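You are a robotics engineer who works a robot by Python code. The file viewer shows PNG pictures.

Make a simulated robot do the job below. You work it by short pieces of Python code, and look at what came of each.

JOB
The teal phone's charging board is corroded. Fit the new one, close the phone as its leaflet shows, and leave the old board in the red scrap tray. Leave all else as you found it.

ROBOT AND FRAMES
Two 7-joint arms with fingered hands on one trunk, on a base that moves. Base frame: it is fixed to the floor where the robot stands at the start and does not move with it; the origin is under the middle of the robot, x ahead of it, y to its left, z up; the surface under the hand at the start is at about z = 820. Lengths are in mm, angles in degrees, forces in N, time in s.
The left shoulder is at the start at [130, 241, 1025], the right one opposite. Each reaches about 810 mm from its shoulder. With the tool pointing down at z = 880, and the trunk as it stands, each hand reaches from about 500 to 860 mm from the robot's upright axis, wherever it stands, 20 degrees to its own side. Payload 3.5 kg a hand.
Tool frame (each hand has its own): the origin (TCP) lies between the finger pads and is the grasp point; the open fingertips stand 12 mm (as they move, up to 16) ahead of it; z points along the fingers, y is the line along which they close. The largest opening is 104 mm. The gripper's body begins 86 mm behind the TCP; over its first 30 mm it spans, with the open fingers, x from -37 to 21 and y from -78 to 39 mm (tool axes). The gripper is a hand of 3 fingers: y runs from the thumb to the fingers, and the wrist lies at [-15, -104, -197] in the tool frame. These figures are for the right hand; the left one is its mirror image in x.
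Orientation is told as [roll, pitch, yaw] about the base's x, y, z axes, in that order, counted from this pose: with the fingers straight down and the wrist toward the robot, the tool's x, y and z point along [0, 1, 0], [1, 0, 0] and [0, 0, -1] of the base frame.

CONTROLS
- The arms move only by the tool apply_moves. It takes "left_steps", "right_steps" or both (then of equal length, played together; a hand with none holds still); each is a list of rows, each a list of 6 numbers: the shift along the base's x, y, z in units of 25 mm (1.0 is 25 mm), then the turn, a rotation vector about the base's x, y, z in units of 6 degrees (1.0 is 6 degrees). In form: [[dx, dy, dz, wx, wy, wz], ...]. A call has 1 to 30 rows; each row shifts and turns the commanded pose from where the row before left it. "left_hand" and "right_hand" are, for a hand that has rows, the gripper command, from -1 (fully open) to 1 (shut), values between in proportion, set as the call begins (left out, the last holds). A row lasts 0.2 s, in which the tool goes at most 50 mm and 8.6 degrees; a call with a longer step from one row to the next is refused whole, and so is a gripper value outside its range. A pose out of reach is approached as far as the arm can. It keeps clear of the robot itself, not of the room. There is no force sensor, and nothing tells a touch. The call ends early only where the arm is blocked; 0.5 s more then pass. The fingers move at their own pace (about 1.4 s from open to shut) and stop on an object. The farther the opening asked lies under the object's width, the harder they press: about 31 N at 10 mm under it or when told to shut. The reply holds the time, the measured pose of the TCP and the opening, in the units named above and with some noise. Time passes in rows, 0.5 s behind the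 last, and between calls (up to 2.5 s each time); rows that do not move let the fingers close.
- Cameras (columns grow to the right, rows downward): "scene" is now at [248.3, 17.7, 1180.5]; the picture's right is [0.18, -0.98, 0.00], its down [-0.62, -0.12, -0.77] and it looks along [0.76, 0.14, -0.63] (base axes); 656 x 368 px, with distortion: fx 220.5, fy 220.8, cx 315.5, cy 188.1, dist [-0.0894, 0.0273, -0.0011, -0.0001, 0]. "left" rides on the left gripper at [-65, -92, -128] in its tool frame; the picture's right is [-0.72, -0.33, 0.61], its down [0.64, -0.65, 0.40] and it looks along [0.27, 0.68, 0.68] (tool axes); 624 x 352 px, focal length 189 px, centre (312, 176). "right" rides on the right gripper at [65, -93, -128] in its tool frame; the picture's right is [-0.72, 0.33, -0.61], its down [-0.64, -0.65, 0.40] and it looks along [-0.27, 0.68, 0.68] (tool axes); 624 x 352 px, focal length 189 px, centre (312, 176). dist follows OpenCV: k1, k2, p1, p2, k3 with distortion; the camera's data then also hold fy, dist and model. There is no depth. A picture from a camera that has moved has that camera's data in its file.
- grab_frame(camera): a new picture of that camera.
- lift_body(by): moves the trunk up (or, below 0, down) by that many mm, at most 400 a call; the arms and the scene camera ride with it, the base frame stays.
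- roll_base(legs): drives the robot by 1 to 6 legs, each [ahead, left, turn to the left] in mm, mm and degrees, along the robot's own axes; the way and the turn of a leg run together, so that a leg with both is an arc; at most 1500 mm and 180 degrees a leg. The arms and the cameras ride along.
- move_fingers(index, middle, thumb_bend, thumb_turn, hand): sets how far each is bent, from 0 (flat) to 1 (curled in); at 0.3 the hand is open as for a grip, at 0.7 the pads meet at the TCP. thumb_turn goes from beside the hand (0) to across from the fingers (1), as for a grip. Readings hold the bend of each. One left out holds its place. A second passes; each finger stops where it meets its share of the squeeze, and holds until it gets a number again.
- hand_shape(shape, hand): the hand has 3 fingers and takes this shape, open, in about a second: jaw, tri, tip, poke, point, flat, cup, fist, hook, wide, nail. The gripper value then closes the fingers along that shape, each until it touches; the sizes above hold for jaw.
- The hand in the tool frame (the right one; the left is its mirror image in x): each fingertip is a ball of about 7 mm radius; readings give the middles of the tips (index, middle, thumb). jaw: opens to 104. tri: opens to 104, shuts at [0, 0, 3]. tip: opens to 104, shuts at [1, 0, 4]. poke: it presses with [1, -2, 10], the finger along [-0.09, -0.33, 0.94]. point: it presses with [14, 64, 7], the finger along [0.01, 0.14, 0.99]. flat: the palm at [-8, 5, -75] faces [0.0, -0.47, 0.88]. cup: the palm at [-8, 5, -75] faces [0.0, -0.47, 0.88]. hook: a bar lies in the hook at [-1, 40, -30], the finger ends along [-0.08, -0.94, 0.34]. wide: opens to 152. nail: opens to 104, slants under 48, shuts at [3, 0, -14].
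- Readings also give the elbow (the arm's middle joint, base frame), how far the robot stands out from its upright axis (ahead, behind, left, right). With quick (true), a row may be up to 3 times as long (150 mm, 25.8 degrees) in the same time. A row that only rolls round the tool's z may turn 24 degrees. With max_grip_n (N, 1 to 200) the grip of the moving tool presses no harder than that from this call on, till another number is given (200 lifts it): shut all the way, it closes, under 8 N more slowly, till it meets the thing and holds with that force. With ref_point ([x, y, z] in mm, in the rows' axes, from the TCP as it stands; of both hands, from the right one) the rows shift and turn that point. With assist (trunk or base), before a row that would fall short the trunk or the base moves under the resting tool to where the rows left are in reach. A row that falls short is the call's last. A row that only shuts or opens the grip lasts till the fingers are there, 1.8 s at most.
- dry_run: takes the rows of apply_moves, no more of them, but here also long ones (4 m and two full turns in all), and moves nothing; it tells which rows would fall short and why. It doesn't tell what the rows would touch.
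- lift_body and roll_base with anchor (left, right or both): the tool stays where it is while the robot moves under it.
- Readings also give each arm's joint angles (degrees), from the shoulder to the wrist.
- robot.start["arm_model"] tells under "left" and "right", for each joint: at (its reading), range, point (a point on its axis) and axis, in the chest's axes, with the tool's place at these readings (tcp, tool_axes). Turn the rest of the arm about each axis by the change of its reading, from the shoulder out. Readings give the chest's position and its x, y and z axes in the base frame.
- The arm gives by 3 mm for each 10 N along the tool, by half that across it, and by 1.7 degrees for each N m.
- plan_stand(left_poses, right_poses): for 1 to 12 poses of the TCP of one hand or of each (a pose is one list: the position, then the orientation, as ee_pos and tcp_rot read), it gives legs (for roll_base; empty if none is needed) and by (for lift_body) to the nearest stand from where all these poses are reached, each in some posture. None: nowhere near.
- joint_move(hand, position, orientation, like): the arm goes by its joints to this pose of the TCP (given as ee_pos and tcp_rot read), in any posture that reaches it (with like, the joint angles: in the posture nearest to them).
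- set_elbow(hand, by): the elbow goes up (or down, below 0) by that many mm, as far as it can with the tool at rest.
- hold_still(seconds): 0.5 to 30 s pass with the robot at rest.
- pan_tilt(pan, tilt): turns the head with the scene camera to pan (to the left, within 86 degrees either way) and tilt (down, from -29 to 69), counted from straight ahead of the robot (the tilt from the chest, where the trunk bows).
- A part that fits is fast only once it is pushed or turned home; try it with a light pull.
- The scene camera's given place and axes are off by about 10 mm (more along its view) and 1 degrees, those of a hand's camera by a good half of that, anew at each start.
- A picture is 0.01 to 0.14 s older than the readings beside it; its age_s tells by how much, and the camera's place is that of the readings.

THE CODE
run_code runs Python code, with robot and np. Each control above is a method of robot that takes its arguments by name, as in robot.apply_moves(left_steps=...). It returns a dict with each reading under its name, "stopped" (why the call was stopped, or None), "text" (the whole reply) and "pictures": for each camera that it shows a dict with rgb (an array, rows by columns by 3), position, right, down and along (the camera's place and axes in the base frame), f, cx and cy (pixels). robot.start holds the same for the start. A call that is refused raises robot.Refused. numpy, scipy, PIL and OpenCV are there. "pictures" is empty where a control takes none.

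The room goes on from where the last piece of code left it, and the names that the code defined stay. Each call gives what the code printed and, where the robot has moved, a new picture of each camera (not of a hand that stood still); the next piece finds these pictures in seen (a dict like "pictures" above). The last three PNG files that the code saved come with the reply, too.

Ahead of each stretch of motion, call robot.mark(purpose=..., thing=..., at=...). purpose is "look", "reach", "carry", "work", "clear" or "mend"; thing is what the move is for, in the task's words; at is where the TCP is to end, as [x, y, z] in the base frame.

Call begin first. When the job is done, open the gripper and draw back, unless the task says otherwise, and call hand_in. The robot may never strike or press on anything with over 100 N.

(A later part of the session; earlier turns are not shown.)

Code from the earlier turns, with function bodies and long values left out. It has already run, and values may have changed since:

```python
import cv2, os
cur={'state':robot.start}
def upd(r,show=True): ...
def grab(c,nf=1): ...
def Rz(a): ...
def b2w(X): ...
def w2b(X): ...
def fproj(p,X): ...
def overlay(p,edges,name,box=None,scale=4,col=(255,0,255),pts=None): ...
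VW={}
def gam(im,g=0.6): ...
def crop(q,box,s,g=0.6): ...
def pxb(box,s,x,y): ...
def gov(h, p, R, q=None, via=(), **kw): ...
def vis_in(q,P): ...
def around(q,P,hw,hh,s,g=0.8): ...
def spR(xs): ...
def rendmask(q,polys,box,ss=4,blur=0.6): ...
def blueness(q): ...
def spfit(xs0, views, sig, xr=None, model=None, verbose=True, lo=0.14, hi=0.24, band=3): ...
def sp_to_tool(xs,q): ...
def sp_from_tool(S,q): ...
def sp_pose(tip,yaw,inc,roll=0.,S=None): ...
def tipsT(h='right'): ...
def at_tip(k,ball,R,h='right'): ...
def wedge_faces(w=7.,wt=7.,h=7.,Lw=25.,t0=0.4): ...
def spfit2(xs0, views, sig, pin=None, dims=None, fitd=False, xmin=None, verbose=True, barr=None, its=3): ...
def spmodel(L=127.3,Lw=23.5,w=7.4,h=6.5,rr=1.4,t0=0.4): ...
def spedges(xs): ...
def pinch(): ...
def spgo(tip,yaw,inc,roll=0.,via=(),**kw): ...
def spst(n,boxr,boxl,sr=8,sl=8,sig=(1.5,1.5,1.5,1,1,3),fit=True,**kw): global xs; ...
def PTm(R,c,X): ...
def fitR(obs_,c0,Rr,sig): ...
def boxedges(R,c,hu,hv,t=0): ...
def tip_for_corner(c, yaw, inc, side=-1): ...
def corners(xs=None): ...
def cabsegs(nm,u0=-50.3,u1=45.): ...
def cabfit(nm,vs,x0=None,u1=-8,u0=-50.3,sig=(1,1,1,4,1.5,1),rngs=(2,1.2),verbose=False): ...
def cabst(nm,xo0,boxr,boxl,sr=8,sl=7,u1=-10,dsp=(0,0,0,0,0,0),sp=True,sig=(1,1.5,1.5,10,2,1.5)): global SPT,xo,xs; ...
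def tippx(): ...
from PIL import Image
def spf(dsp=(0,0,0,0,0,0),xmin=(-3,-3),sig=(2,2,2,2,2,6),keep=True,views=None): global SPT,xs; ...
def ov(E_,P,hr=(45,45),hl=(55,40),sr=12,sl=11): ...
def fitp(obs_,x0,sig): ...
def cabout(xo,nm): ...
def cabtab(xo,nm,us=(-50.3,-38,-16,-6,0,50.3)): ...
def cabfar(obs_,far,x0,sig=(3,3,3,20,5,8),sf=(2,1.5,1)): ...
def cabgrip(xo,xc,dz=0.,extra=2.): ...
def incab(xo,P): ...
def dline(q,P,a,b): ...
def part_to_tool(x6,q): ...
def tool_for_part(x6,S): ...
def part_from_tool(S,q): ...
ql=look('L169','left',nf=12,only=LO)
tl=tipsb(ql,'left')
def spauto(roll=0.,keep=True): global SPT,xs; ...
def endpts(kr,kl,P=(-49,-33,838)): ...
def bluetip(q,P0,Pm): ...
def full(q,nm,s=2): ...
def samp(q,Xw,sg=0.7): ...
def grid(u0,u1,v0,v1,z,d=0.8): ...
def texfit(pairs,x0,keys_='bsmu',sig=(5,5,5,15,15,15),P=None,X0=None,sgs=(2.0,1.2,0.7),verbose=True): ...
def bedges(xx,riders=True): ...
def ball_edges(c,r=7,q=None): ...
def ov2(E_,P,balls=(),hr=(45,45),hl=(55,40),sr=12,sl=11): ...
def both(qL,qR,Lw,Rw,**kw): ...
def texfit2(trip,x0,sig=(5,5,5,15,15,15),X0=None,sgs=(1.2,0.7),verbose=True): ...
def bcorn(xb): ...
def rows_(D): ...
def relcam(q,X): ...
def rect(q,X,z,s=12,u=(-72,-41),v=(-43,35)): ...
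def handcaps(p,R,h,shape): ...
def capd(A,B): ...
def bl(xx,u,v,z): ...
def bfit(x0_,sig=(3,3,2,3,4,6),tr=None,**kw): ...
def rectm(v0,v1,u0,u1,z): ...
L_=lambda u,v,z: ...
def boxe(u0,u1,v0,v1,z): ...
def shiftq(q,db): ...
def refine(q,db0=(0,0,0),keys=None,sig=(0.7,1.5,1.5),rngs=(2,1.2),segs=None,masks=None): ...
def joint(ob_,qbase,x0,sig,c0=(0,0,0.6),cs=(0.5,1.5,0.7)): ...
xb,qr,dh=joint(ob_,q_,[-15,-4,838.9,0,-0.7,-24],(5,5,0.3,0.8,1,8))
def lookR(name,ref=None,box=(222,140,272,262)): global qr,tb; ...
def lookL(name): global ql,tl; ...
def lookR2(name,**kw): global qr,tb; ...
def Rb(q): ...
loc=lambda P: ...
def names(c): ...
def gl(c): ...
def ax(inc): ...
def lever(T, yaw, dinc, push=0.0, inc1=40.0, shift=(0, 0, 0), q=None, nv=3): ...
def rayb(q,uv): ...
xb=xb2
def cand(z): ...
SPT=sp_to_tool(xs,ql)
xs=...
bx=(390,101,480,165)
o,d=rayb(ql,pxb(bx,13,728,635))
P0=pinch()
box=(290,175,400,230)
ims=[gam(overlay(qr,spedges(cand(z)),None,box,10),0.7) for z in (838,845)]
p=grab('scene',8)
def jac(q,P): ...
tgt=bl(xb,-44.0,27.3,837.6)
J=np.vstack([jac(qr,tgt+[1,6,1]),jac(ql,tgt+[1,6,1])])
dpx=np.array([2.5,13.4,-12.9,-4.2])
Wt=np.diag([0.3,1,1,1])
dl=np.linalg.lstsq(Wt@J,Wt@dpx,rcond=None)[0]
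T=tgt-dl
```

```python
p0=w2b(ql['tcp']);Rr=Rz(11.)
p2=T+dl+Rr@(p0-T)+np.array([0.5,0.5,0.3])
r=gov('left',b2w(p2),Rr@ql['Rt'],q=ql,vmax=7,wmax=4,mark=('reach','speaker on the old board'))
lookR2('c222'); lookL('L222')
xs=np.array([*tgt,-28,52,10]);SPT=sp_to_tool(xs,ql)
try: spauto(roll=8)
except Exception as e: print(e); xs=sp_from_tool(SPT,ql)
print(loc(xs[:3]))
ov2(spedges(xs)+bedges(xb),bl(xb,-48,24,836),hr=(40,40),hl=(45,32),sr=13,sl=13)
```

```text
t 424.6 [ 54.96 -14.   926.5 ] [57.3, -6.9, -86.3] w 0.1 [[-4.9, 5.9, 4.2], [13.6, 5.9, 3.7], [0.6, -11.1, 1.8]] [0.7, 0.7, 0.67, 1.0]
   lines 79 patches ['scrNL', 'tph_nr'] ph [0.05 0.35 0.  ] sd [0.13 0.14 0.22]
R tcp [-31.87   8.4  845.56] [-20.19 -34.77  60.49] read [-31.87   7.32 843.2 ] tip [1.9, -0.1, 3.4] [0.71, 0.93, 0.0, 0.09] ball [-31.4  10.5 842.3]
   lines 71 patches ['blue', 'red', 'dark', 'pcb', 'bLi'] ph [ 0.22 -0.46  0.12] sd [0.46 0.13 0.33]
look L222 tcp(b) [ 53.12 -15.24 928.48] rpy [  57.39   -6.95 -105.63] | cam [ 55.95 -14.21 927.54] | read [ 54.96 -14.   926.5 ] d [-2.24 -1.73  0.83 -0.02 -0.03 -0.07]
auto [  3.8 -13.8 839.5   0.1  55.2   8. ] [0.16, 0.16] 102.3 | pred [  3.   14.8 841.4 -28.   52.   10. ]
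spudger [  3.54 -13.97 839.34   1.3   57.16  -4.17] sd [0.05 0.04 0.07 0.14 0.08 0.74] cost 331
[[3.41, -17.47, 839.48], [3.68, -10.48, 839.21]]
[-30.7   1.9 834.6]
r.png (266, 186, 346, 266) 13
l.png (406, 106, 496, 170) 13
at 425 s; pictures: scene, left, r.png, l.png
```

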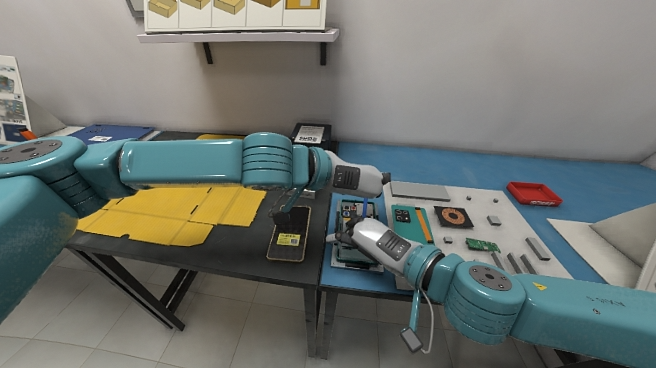

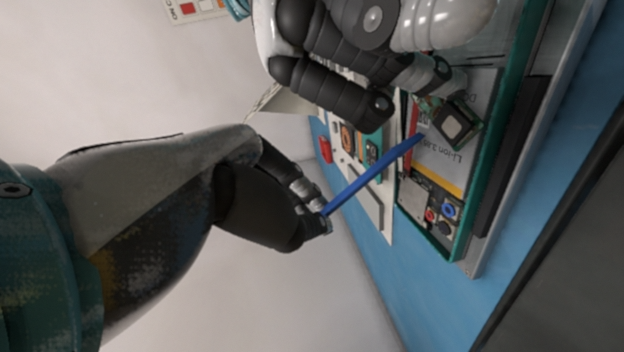

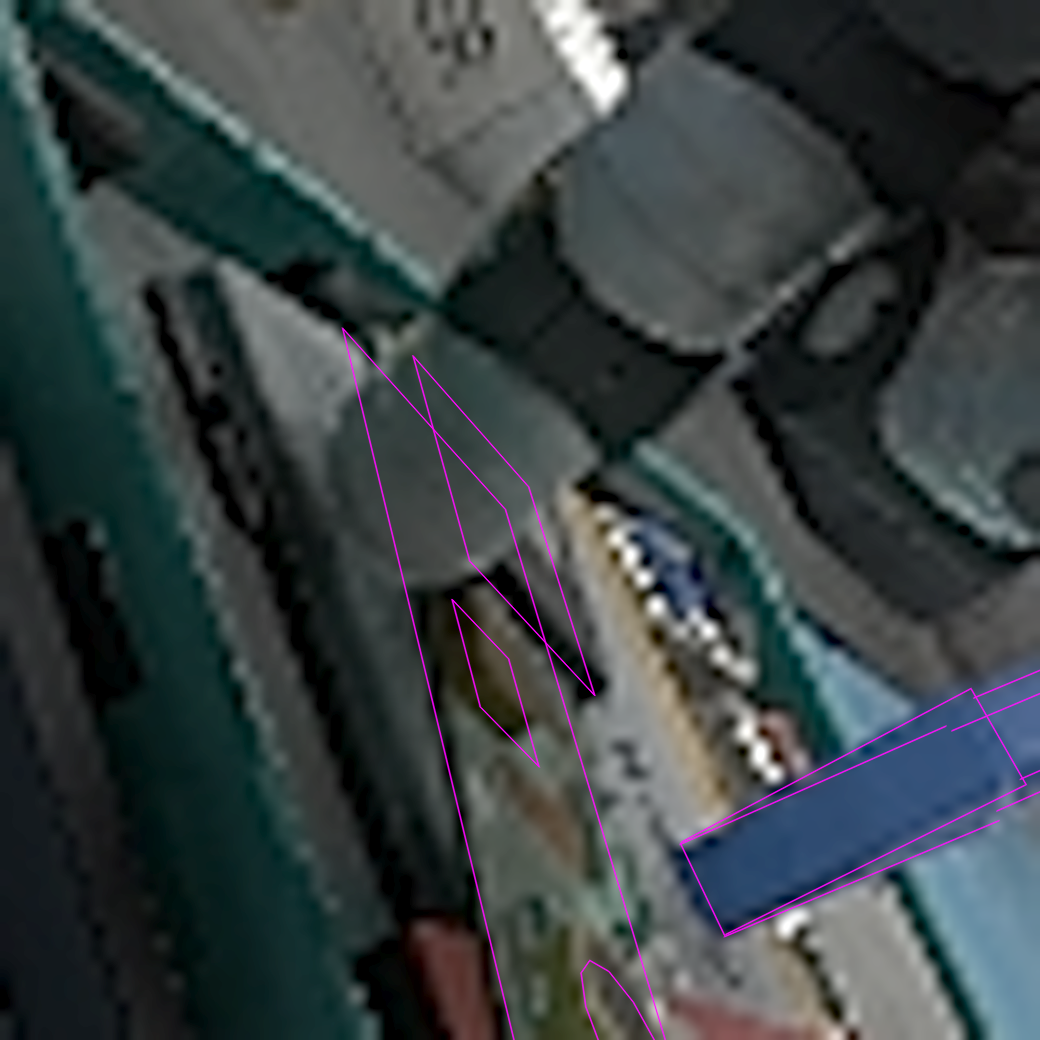

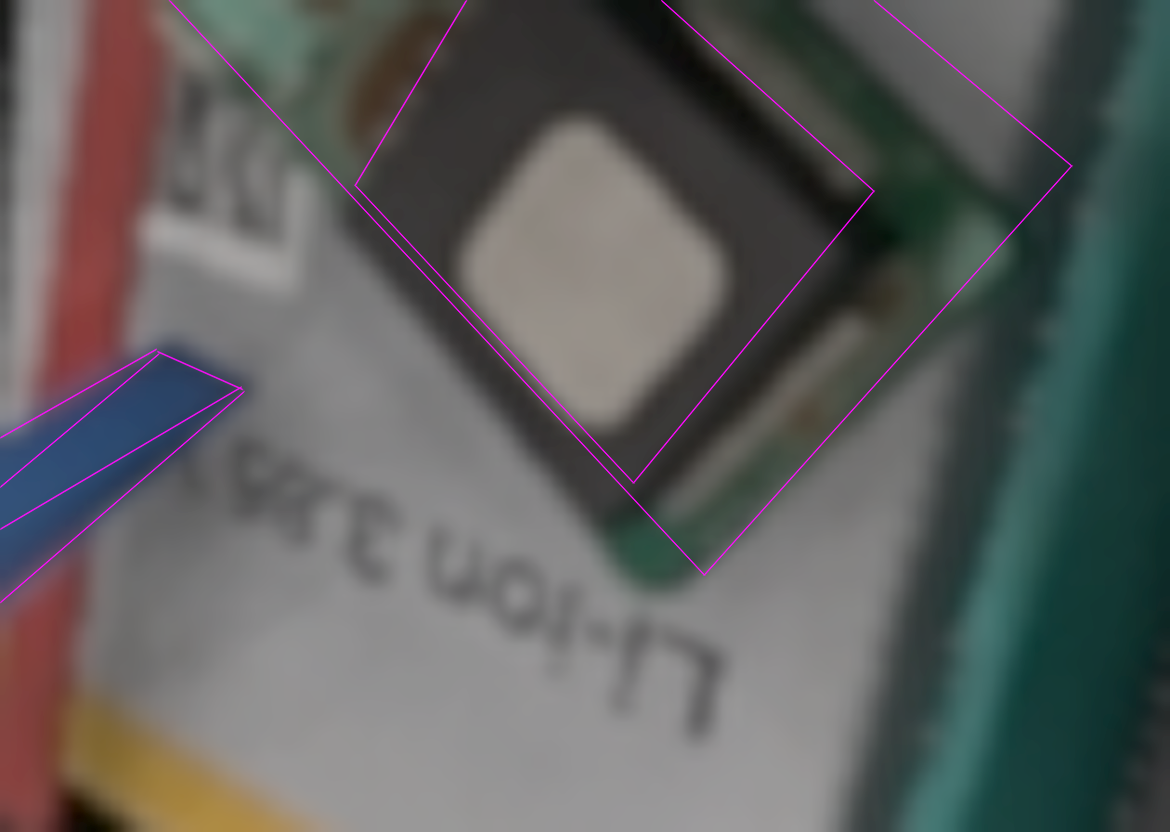

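```python
bx=(406,106,496,170)
ob_=[(ql,pxb(bx,13,1035,238),L_(-68,31,833.5)),(ql,pxb(bx,13,655,605),L_(-44.5,31,833.5)),(ql,pxb(bx,13,597,530),L_(-48.3,27.6,837.1)),(ql,pxb(bx,13,318,195),L_(-48.3,6.3,837.1)),(ql,pxb(bx,13,845,235),L_(-65,27.6,837.1))]
xb2=fitp(ob_,xb,(5,5,0.3,1,1,8))
ov2(spedges(xs)+bedges(xb2),bl(xb2,-56,8,836),hr=(50,55),hl=(55,45),sr=10,sl=10)
```

```text
fit [-21.8   -7.99 837.62  -1.39  -3.34 -29.63] res [ 0.  -0.5 -0.  -0.  -0.4 -1.2  0.9  0.7 -0.1  0.9]
r.png (256, 179, 356, 289) 10
l.png (385, 68, 495, 158) 10
at 425 s; pictures: r.png, l.png
```

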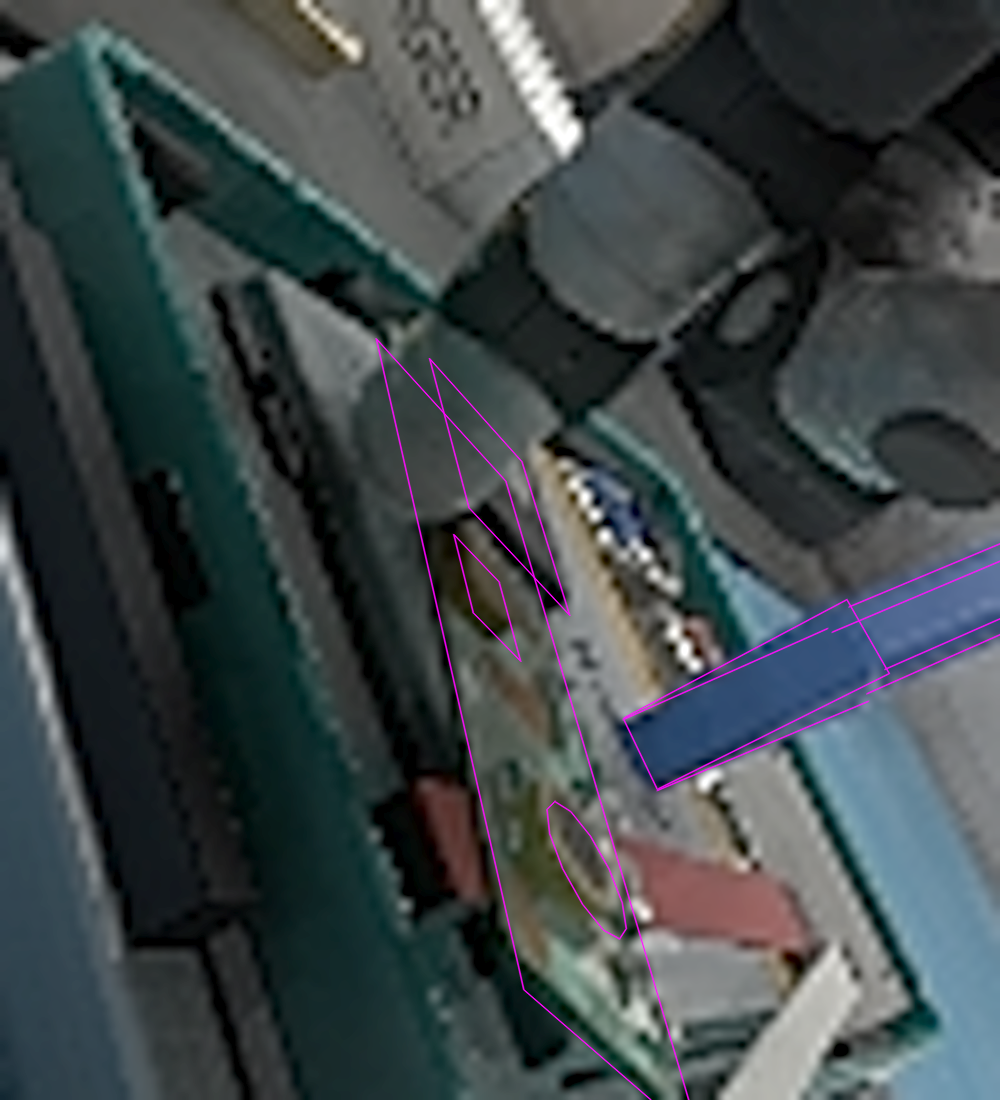

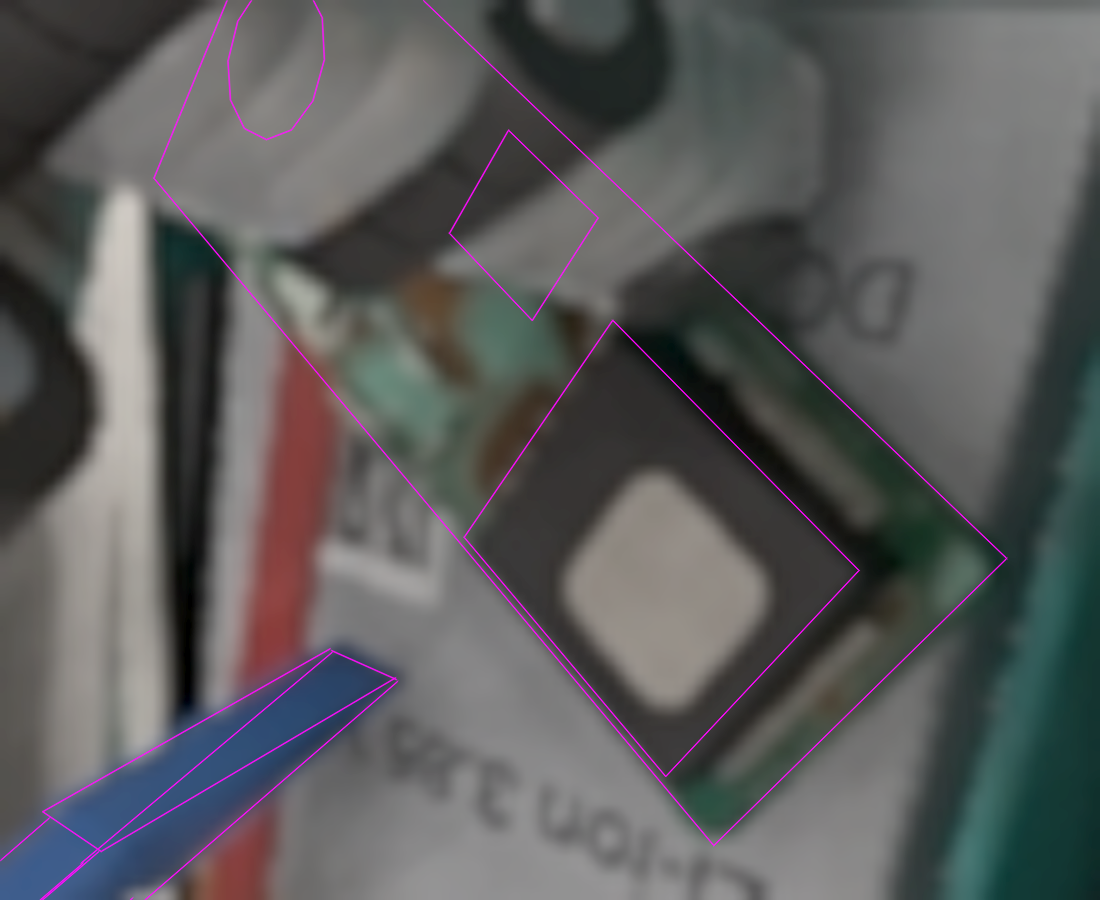

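```python
xb=xb2.copy()
tgt=bl(xb,-44.2,29.0,837.2);print(tgt)
r=spgo(tgt,-22,55,3,via=[((8,3,842),-12,56,0)],vmax=8,wmax=4,mark=('reach','speaker on the old board'))
lookR2('c223'); lookL('L223')
try: spauto(roll=3)
except Exception as e: print(e); xs=sp_from_tool(SPT,ql)
print(loc(xs[:3]))
ov2(spedges(xs)+bedges(xb),bl(xb,-48,24,836),hr=(40,40),hl=(45,32),sr=13,sl=13)
```

```text
[  5.67  14.61 841.26]
t 426.4 [ 55.34  -4.71 925.9 ] [54.2, -3.4, -103.7] w 0.5 [[-4.4, 4.9, 4.4], [7.8, 8.4, 4.5], [3.7, -10.2, 2.5]] [0.71, 0.69, 0.67, 1.0]
   lines 77 patches ['scrNL'] ph [0.05 0.35 0.  ] sd [0.11 0.27 0.21]
R tcp [-31.64   8.07 845.24] [-20.23 -34.65  60.45] read [-30.31   7.83 843.2 ] tip [1.9, -0.1, 3.4] [0.71, 0.93, 0.0, 0.07] ball [-31.1  10.2 842. ]
   lines 97 patches ['blue', 'red', 'dark', 'bLi', 'byel'] ph [ 0.62 -0.13  0.13] sd [0.33 0.18 0.34]
look L223 tcp(b) [ 53.91  -6.56 927.39] rpy [  54.32   -3.4  -122.98] | cam [ 55.61  -5.22 927.4 ] | read [ 55.34  -4.71 925.9 ] d [-1.15 -1.8  -0.07 -0.02 -0.01 -0.01]
auto [ 14.9  31.7 872.8 -41.7  39.1   3. ] [26.26, 26.26] 78.9 | pred [  6.1  16.8 840.4 -22.5  55.    3.3]
spudger [ 16.31  33.76 872.84 -42.63  37.47  34.42] sd [0.13 0.34 0.25 0.34 0.47 1.1 ] cost 545
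[[15.24, 30.82, 871.27], [17.38, 36.7, 874.42]]
[-42.6  50.1 869.3]
r.png (267, 187, 347, 267) 13
l.png (371, 94, 461, 158) 13
at 426 s; pictures: scene, left, r.png, l.png
```

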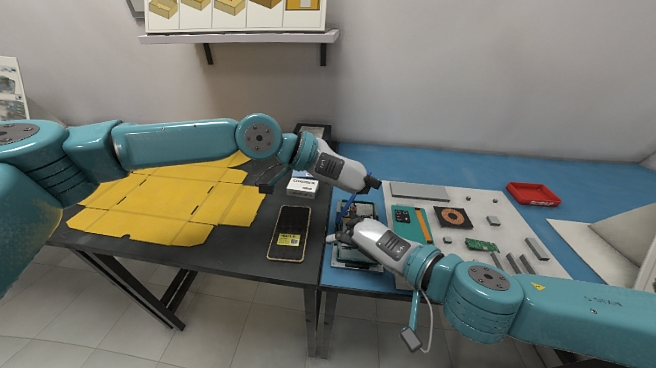

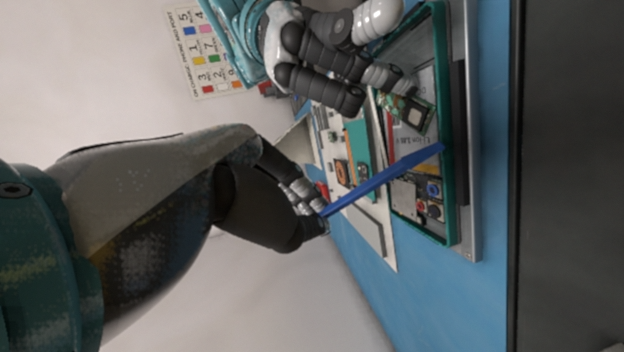

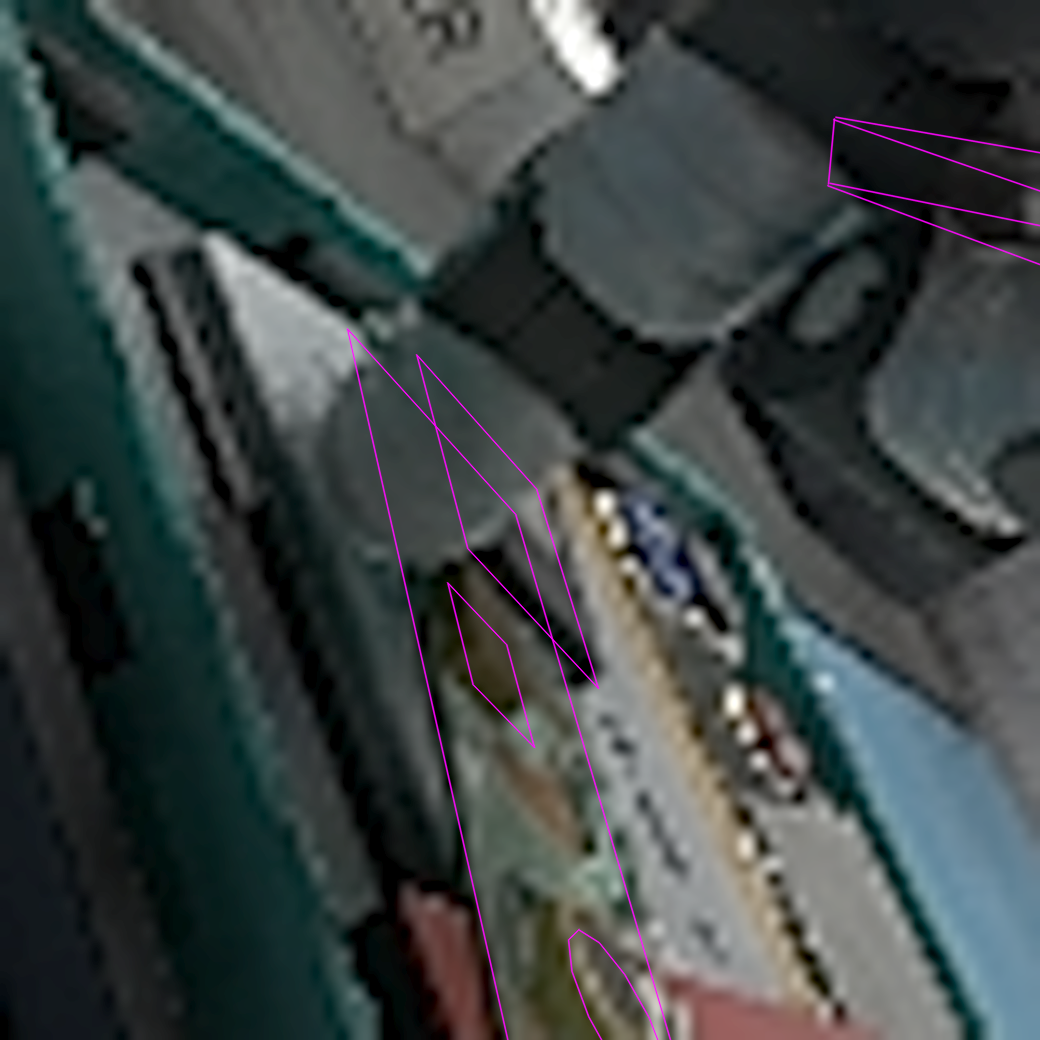

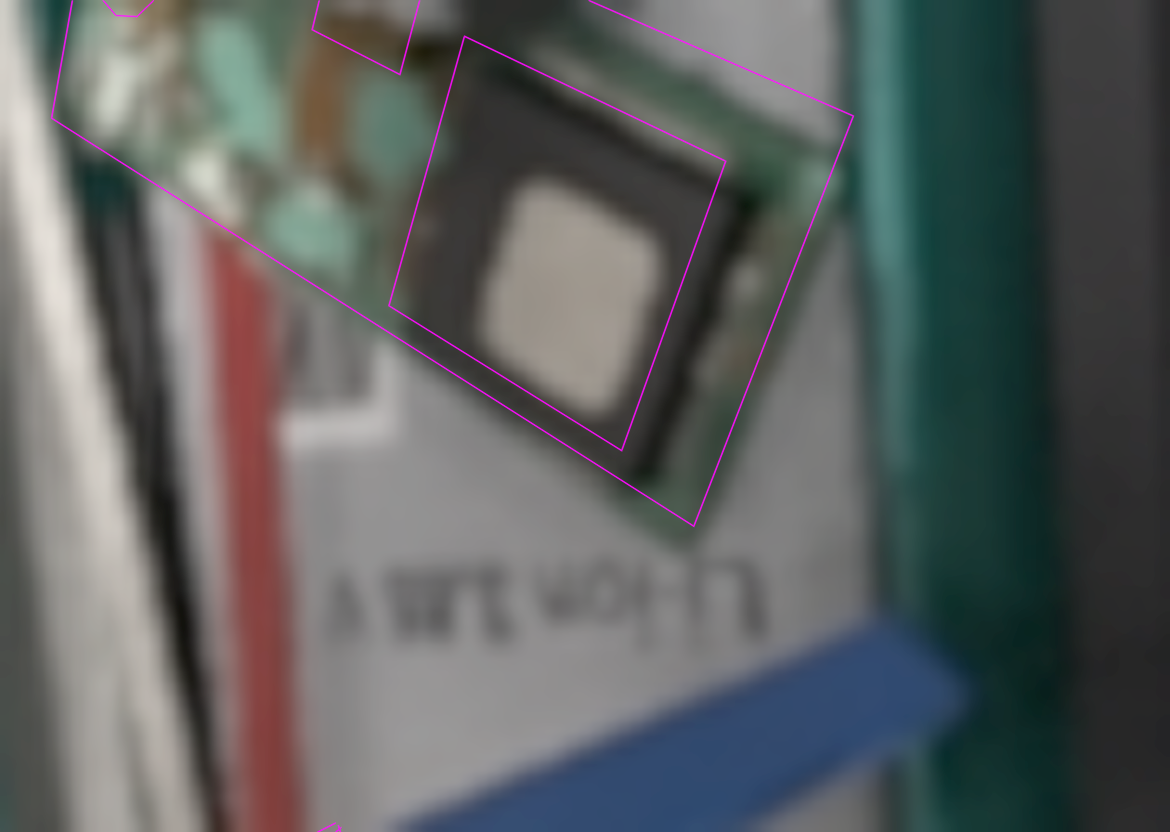

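```python
for i in range(4):
    r=upd(robot.hold_still(seconds=0.5),False);s=cur['state'];print(s['time_s'],s['left_fingertips'],s['left_bend'],s['left_width'],'|',s['right_fingertips'][0])
print(r['text'][:1500])
```

```text
426.9 [[-4.4, 4.9, 4.4], [11.1, 6.8, 4.0], [1.9, -9.5, 2.0]] [0.71, 0.7, 0.67, 1.0] 0.4 | [1.9, -0.1, 3.4]
427.4 [[-4.4, 4.9, 4.4], [13.7, 3.6, 3.3], [-0.8, -11.1, 2.6]] [0.7, 0.71, 0.67, 1.0] 0.1 | [3.0, 0.1, 2.5]
428.1 [[-4.4, 4.9, 4.4], [13.7, 3.6, 3.3], [1.4, -11.3, 3.5]] [0.7, 0.71, 0.67, 1.0] 0.1 | [1.9, -0.7, 1.7]
428.6 [[-4.4, 4.9, 4.4], [13.7, 3.6, 3.3], [1.4, -11.3, 3.5]] [0.7, 0.71, 0.67, 1.0] 0.1 | [1.9, -0.7, 1.7]
time_s: 428.6
left_ee_pos: [704.0, 183.8, 926.0]
left_tcp_rot: [54.3, -3.5, -103.7]
left_width: 0.1
left_shape: jaw
left_bend: [0.7, 0.71, 0.67, 1.0]
left_fingertips: [[-4.4, 4.9, 4.4], [13.7, 3.6, 3.3], [1.4, -11.3, 3.5]]
left_joint angles: [114.4, 35.8, -94.6, 101.7, 114.5, -25.2, -85.5]
left_elbow: [377.8, 520.4, 1050.0]
right_ee_pos: [620.0, 166.5, 844.2]
right_tcp_rot: [-20.3, -34.7, 79.7]
right_width: 0.2
right_shape: poke
right_bend: [0.72, 0.93, 0.0, 0.08]
right_fingertips: [[1.9, -0.7, 1.7], [-10.1, -3.8, -46.8], [36.3, 39.4, -30.0]]
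right_joint angles: [92.3, 46.1, -93.4, 134.8, 2.1, -44.8, 60.1]
right_elbow: [582.1, -285.8, 962.4]
trunk travel left (down, up): [-125.0, 629.0]
robot x, y, heading: [122.8, 30.0, 16.9]
stands out: [624.0, 240.0, 457.0, 500.0]
chest position: [226.4, 61.5, 1032.1]
chest axes: [[0.9103, 0.278, -0.3066], [-0.2921, 0.9564, -0.0002], [0.2932, 0.0897, 0.9518]]
head pan, tilt: [10.5, 39.3]
at 429 s; pictures: scene
```

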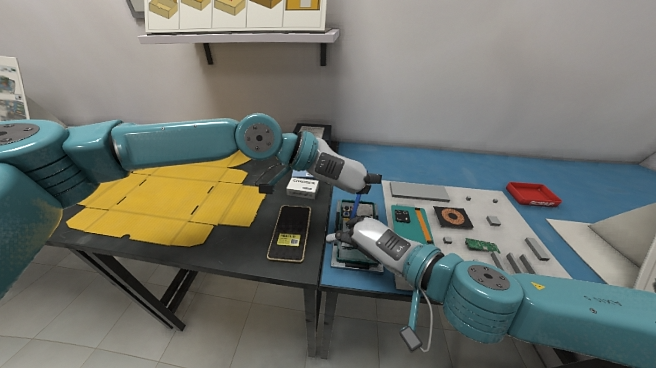

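```python
def tippx():
    p=grab('left',1);a=np.asarray(p['rgb'],np.float32)+2;b=(a[...,2]>1.45*a[...,0])&(a[...,2]>1.4*a[...,1])&(a[...,2]>40)
    n_,lab=cv2.connectedComponents(b.astype(np.uint8));best=None
    for k in range(1,n_):
        yy,xx=np.nonzero(lab==k)
        if len(yy)<100: continue
        dd=np.hypot(xx-330,yy-210).min()
        if best is None or dd<best[0]: best=(dd,xx,yy)
    xx,yy=best[1:];s_=(xx-320)*0.83-(yy-216)*0.55;k=s_>s_.max()-4
    return np.array([xx[k].mean(),yy[k].mean()]).round(1)
print(tippx())
for i in range(6):
    r=upd(robot.hold_still(seconds=0.5),False);s=cur['state'];print(s['time_s'],s['left_fingertips'],s['left_width'],'|',s['right_fingertips'][0],tippx())
```

```text
[414.3 130.8]
429.1 [[-4.4, 4.9, 4.4], [13.0, 5.8, 2.7], [1.5, -12.0, 3.3]] 0.1 | [1.9, -0.7, 1.7] [416.3 132.4]
429.6 [[-4.4, 4.9, 4.4], [12.8, 6.1, 3.8], [3.1, -10.5, 2.1]] 0.1 | [1.9, -0.7, 1.7] [424.2 136.9]
430.2 [[-4.4, 4.9, 4.4], [12.8, 6.1, 3.8], [3.1, -10.5, 2.1]] 0.1 | [1.9, -0.7, 1.7] [424.3 137. ]
430.7 [[-4.8, 3.7, 4.5], [10.4, 6.9, 4.2], [3.4, -10.9, 1.9]] 0.3 | [1.9, -0.7, 1.7] [430.6 140.1]
431.2 [[-5.5, -6.3, -0.5], [9.2, 11.1, 6.8], [16.9, 0.9, -4.0]] 0.0 | [1.9, -0.7, 1.7] [440.6 261.7]
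431.7 [[-4.1, -16.8, -5.0], [10.8, 10.3, 6.1], [20.5, 8.0, -7.2]] 0.0 | [1.9, -0.7, 1.7] [353.8 281.7]
at 432 s; pictures: scene
```

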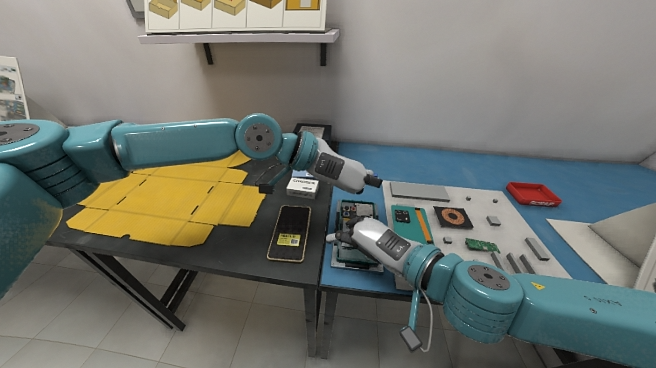

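```python
pL=grab('left',4);pR=grab('right',4);pS=grab('scene',4)
s=cur['state'];print(s['time_s'],s['left_fingertips'],s['left_width'],s['left_bend'])
Image.fromarray(gam(np.clip(pL['rgb'],0,255).astype(np.uint8),0.7)).resize((1248,704),Image.LANCZOS).save('l.png')
Image.fromarray(gam(np.clip(pR['rgb'],0,255).astype(np.uint8),0.7)).resize((1248,704),Image.LANCZOS).save('r.png')
Image.fromarray(crop(pS,(260,120,440,280),6,0.8)).save('s.png')
```

```text
431.7 [[-4.1, -16.8, -5.0], [10.8, 10.3, 6.1], [20.5, 8.0, -7.2]] 0.0 [0.77, 0.65, 0.75, 1.0]
at 432 s; pictures: l.png, r.png, s.png
```

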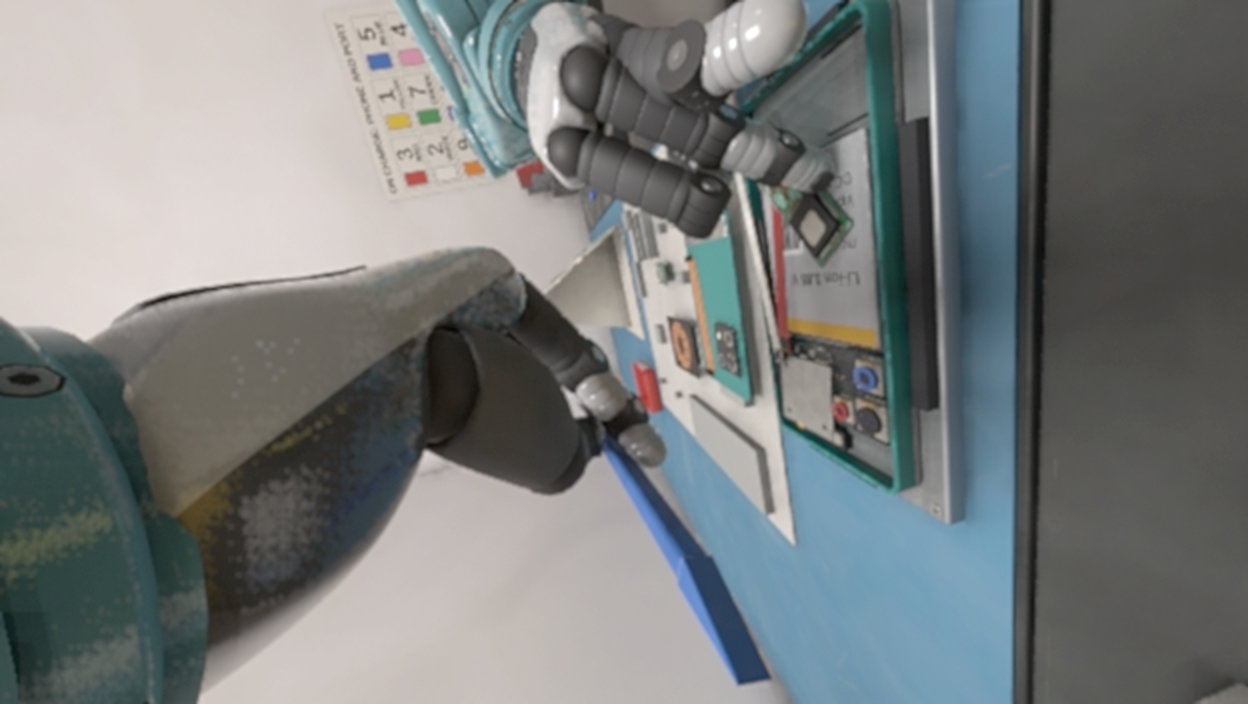

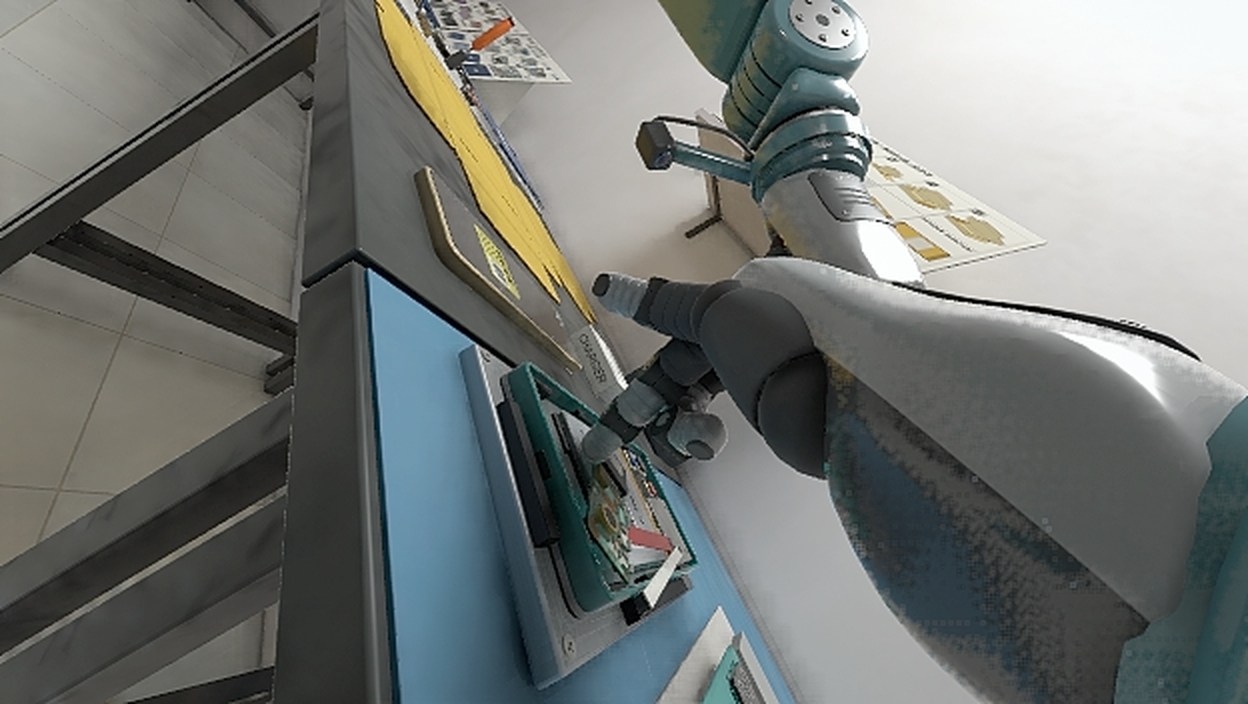

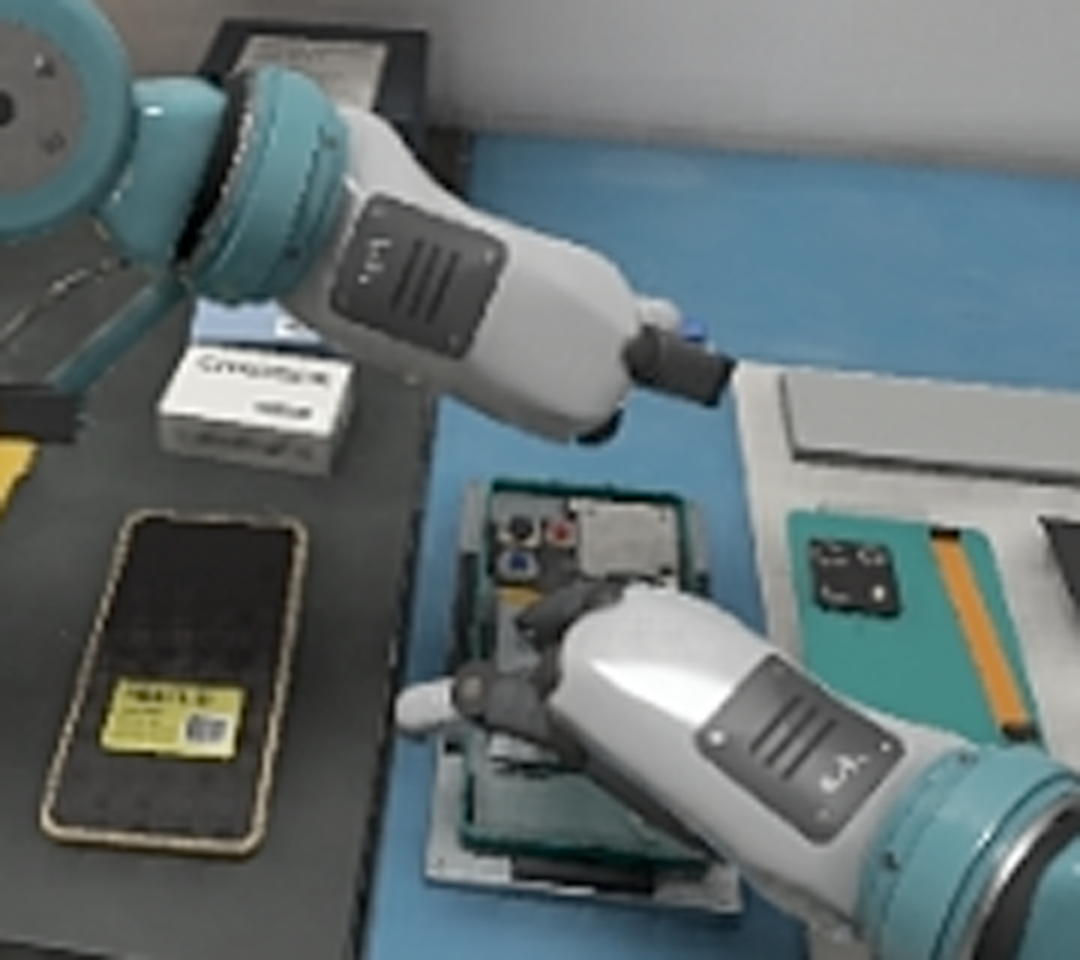

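```python
robot.mark(purpose='mend',thing='spudger',at=[float(x) for x in cur['state']['left_ee_pos']])
r=upd(robot.move_fingers(index=0.75,middle=0.69,thumb_bend=0.74,hand='left'),False)
s=cur['state'];print(s['time_s'],s['left_fingertips'],s['left_width'],s['left_bend'])
pL=grab('left',4)
Image.fromarray(gam(np.clip(pL['rgb'],0,255).astype(np.uint8),0.7)).resize((1248,704),Image.LANCZOS).save('l.png')
```

```text
433.0 [[-4.5, -6.9, -3.3], [8.1, 8.5, 6.7], [8.1, 2.3, -2.6]] 1.2 [0.75, 0.66, 0.72, 1.0]
at 433 s; pictures: scene, l.png
```

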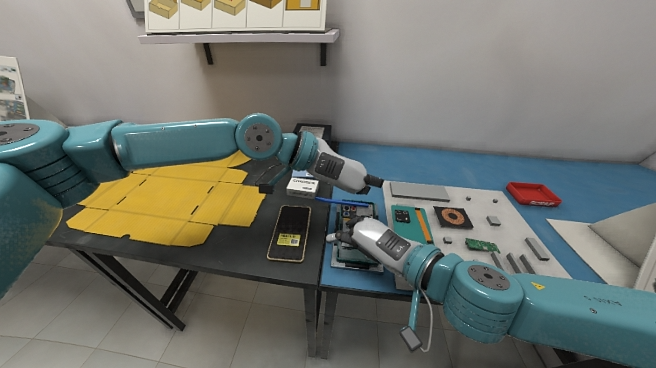

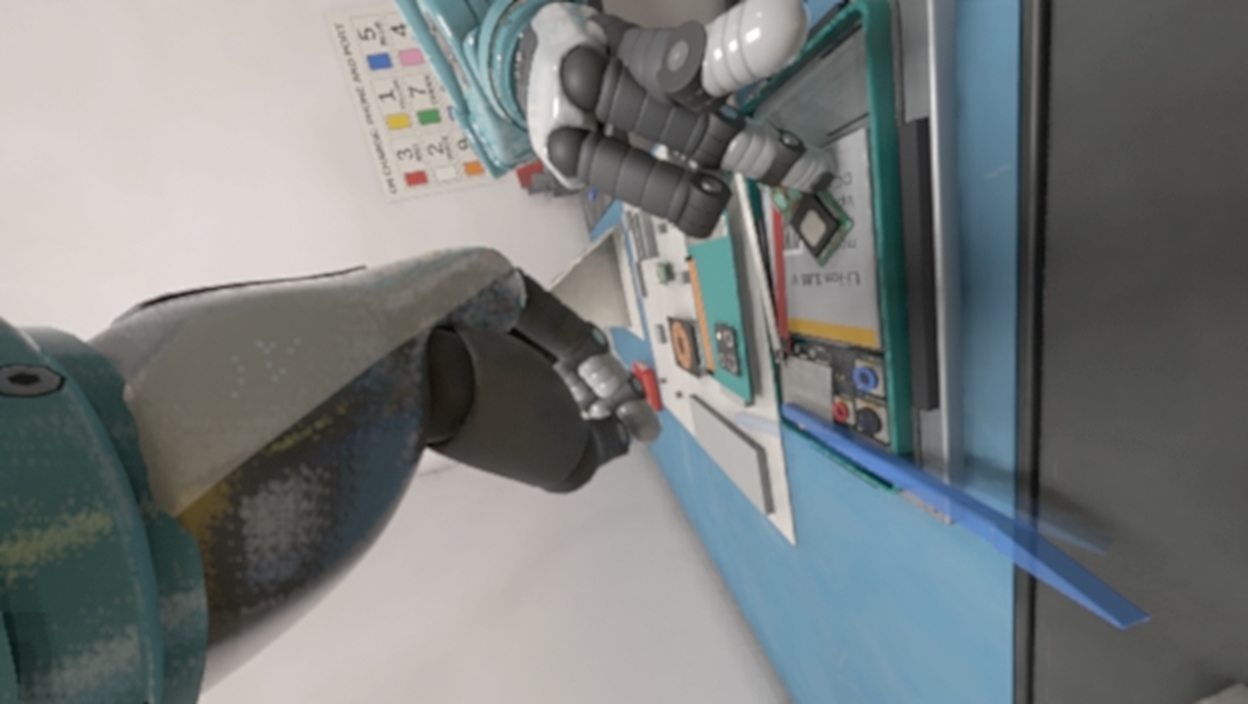

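```python
r=upd(robot.hold_still(seconds=1.0),False)
lookL('L224');lookR2('c224');pS=grab('scene',6)
Image.fromarray(gam(np.clip(ql['rgb'],0,255).astype(np.uint8),0.7)).resize((1248,704),Image.LANCZOS).save('l.png')
Image.fromarray(crop(qr,(220,120,380,320),6,0.7)).save('r.png')
Image.fromarray(crop(pS,(260,140,440,280),7,0.8)).save('s.png')
```

```text
lines 94 patches ['blue', 'dark', 'pcb', 'bLi', 'byel'] ph [ 0.44 -0.43  0.17] sd [0.44 0.18 0.34]
look L224 tcp(b) [ 54.4   -6.47 927.92] rpy [  54.36   -3.38 -122.95] | cam [ 55.85  -5.59 927.53] | read [ 55.62  -5.13 926.1 ] d [-1.09 -1.32  0.37 -0.01 -0.    0.01]
   lines 73 patches ['scrNL', 'tph_nr'] ph [0.05 0.35 0.  ] sd [0.14 0.21 0.21]
R tcp [-30.76   3.99 847.91] [-20.23 -34.71  60.22] read [-28.18   6.66 845.5 ] tip [3.2, -1.2, 2.1] [0.72, 0.93, 0.0, 0.08] ball [-32.4   5.8 844.7]
at 434 s; pictures: scene, l.png, r.png, s.png
```

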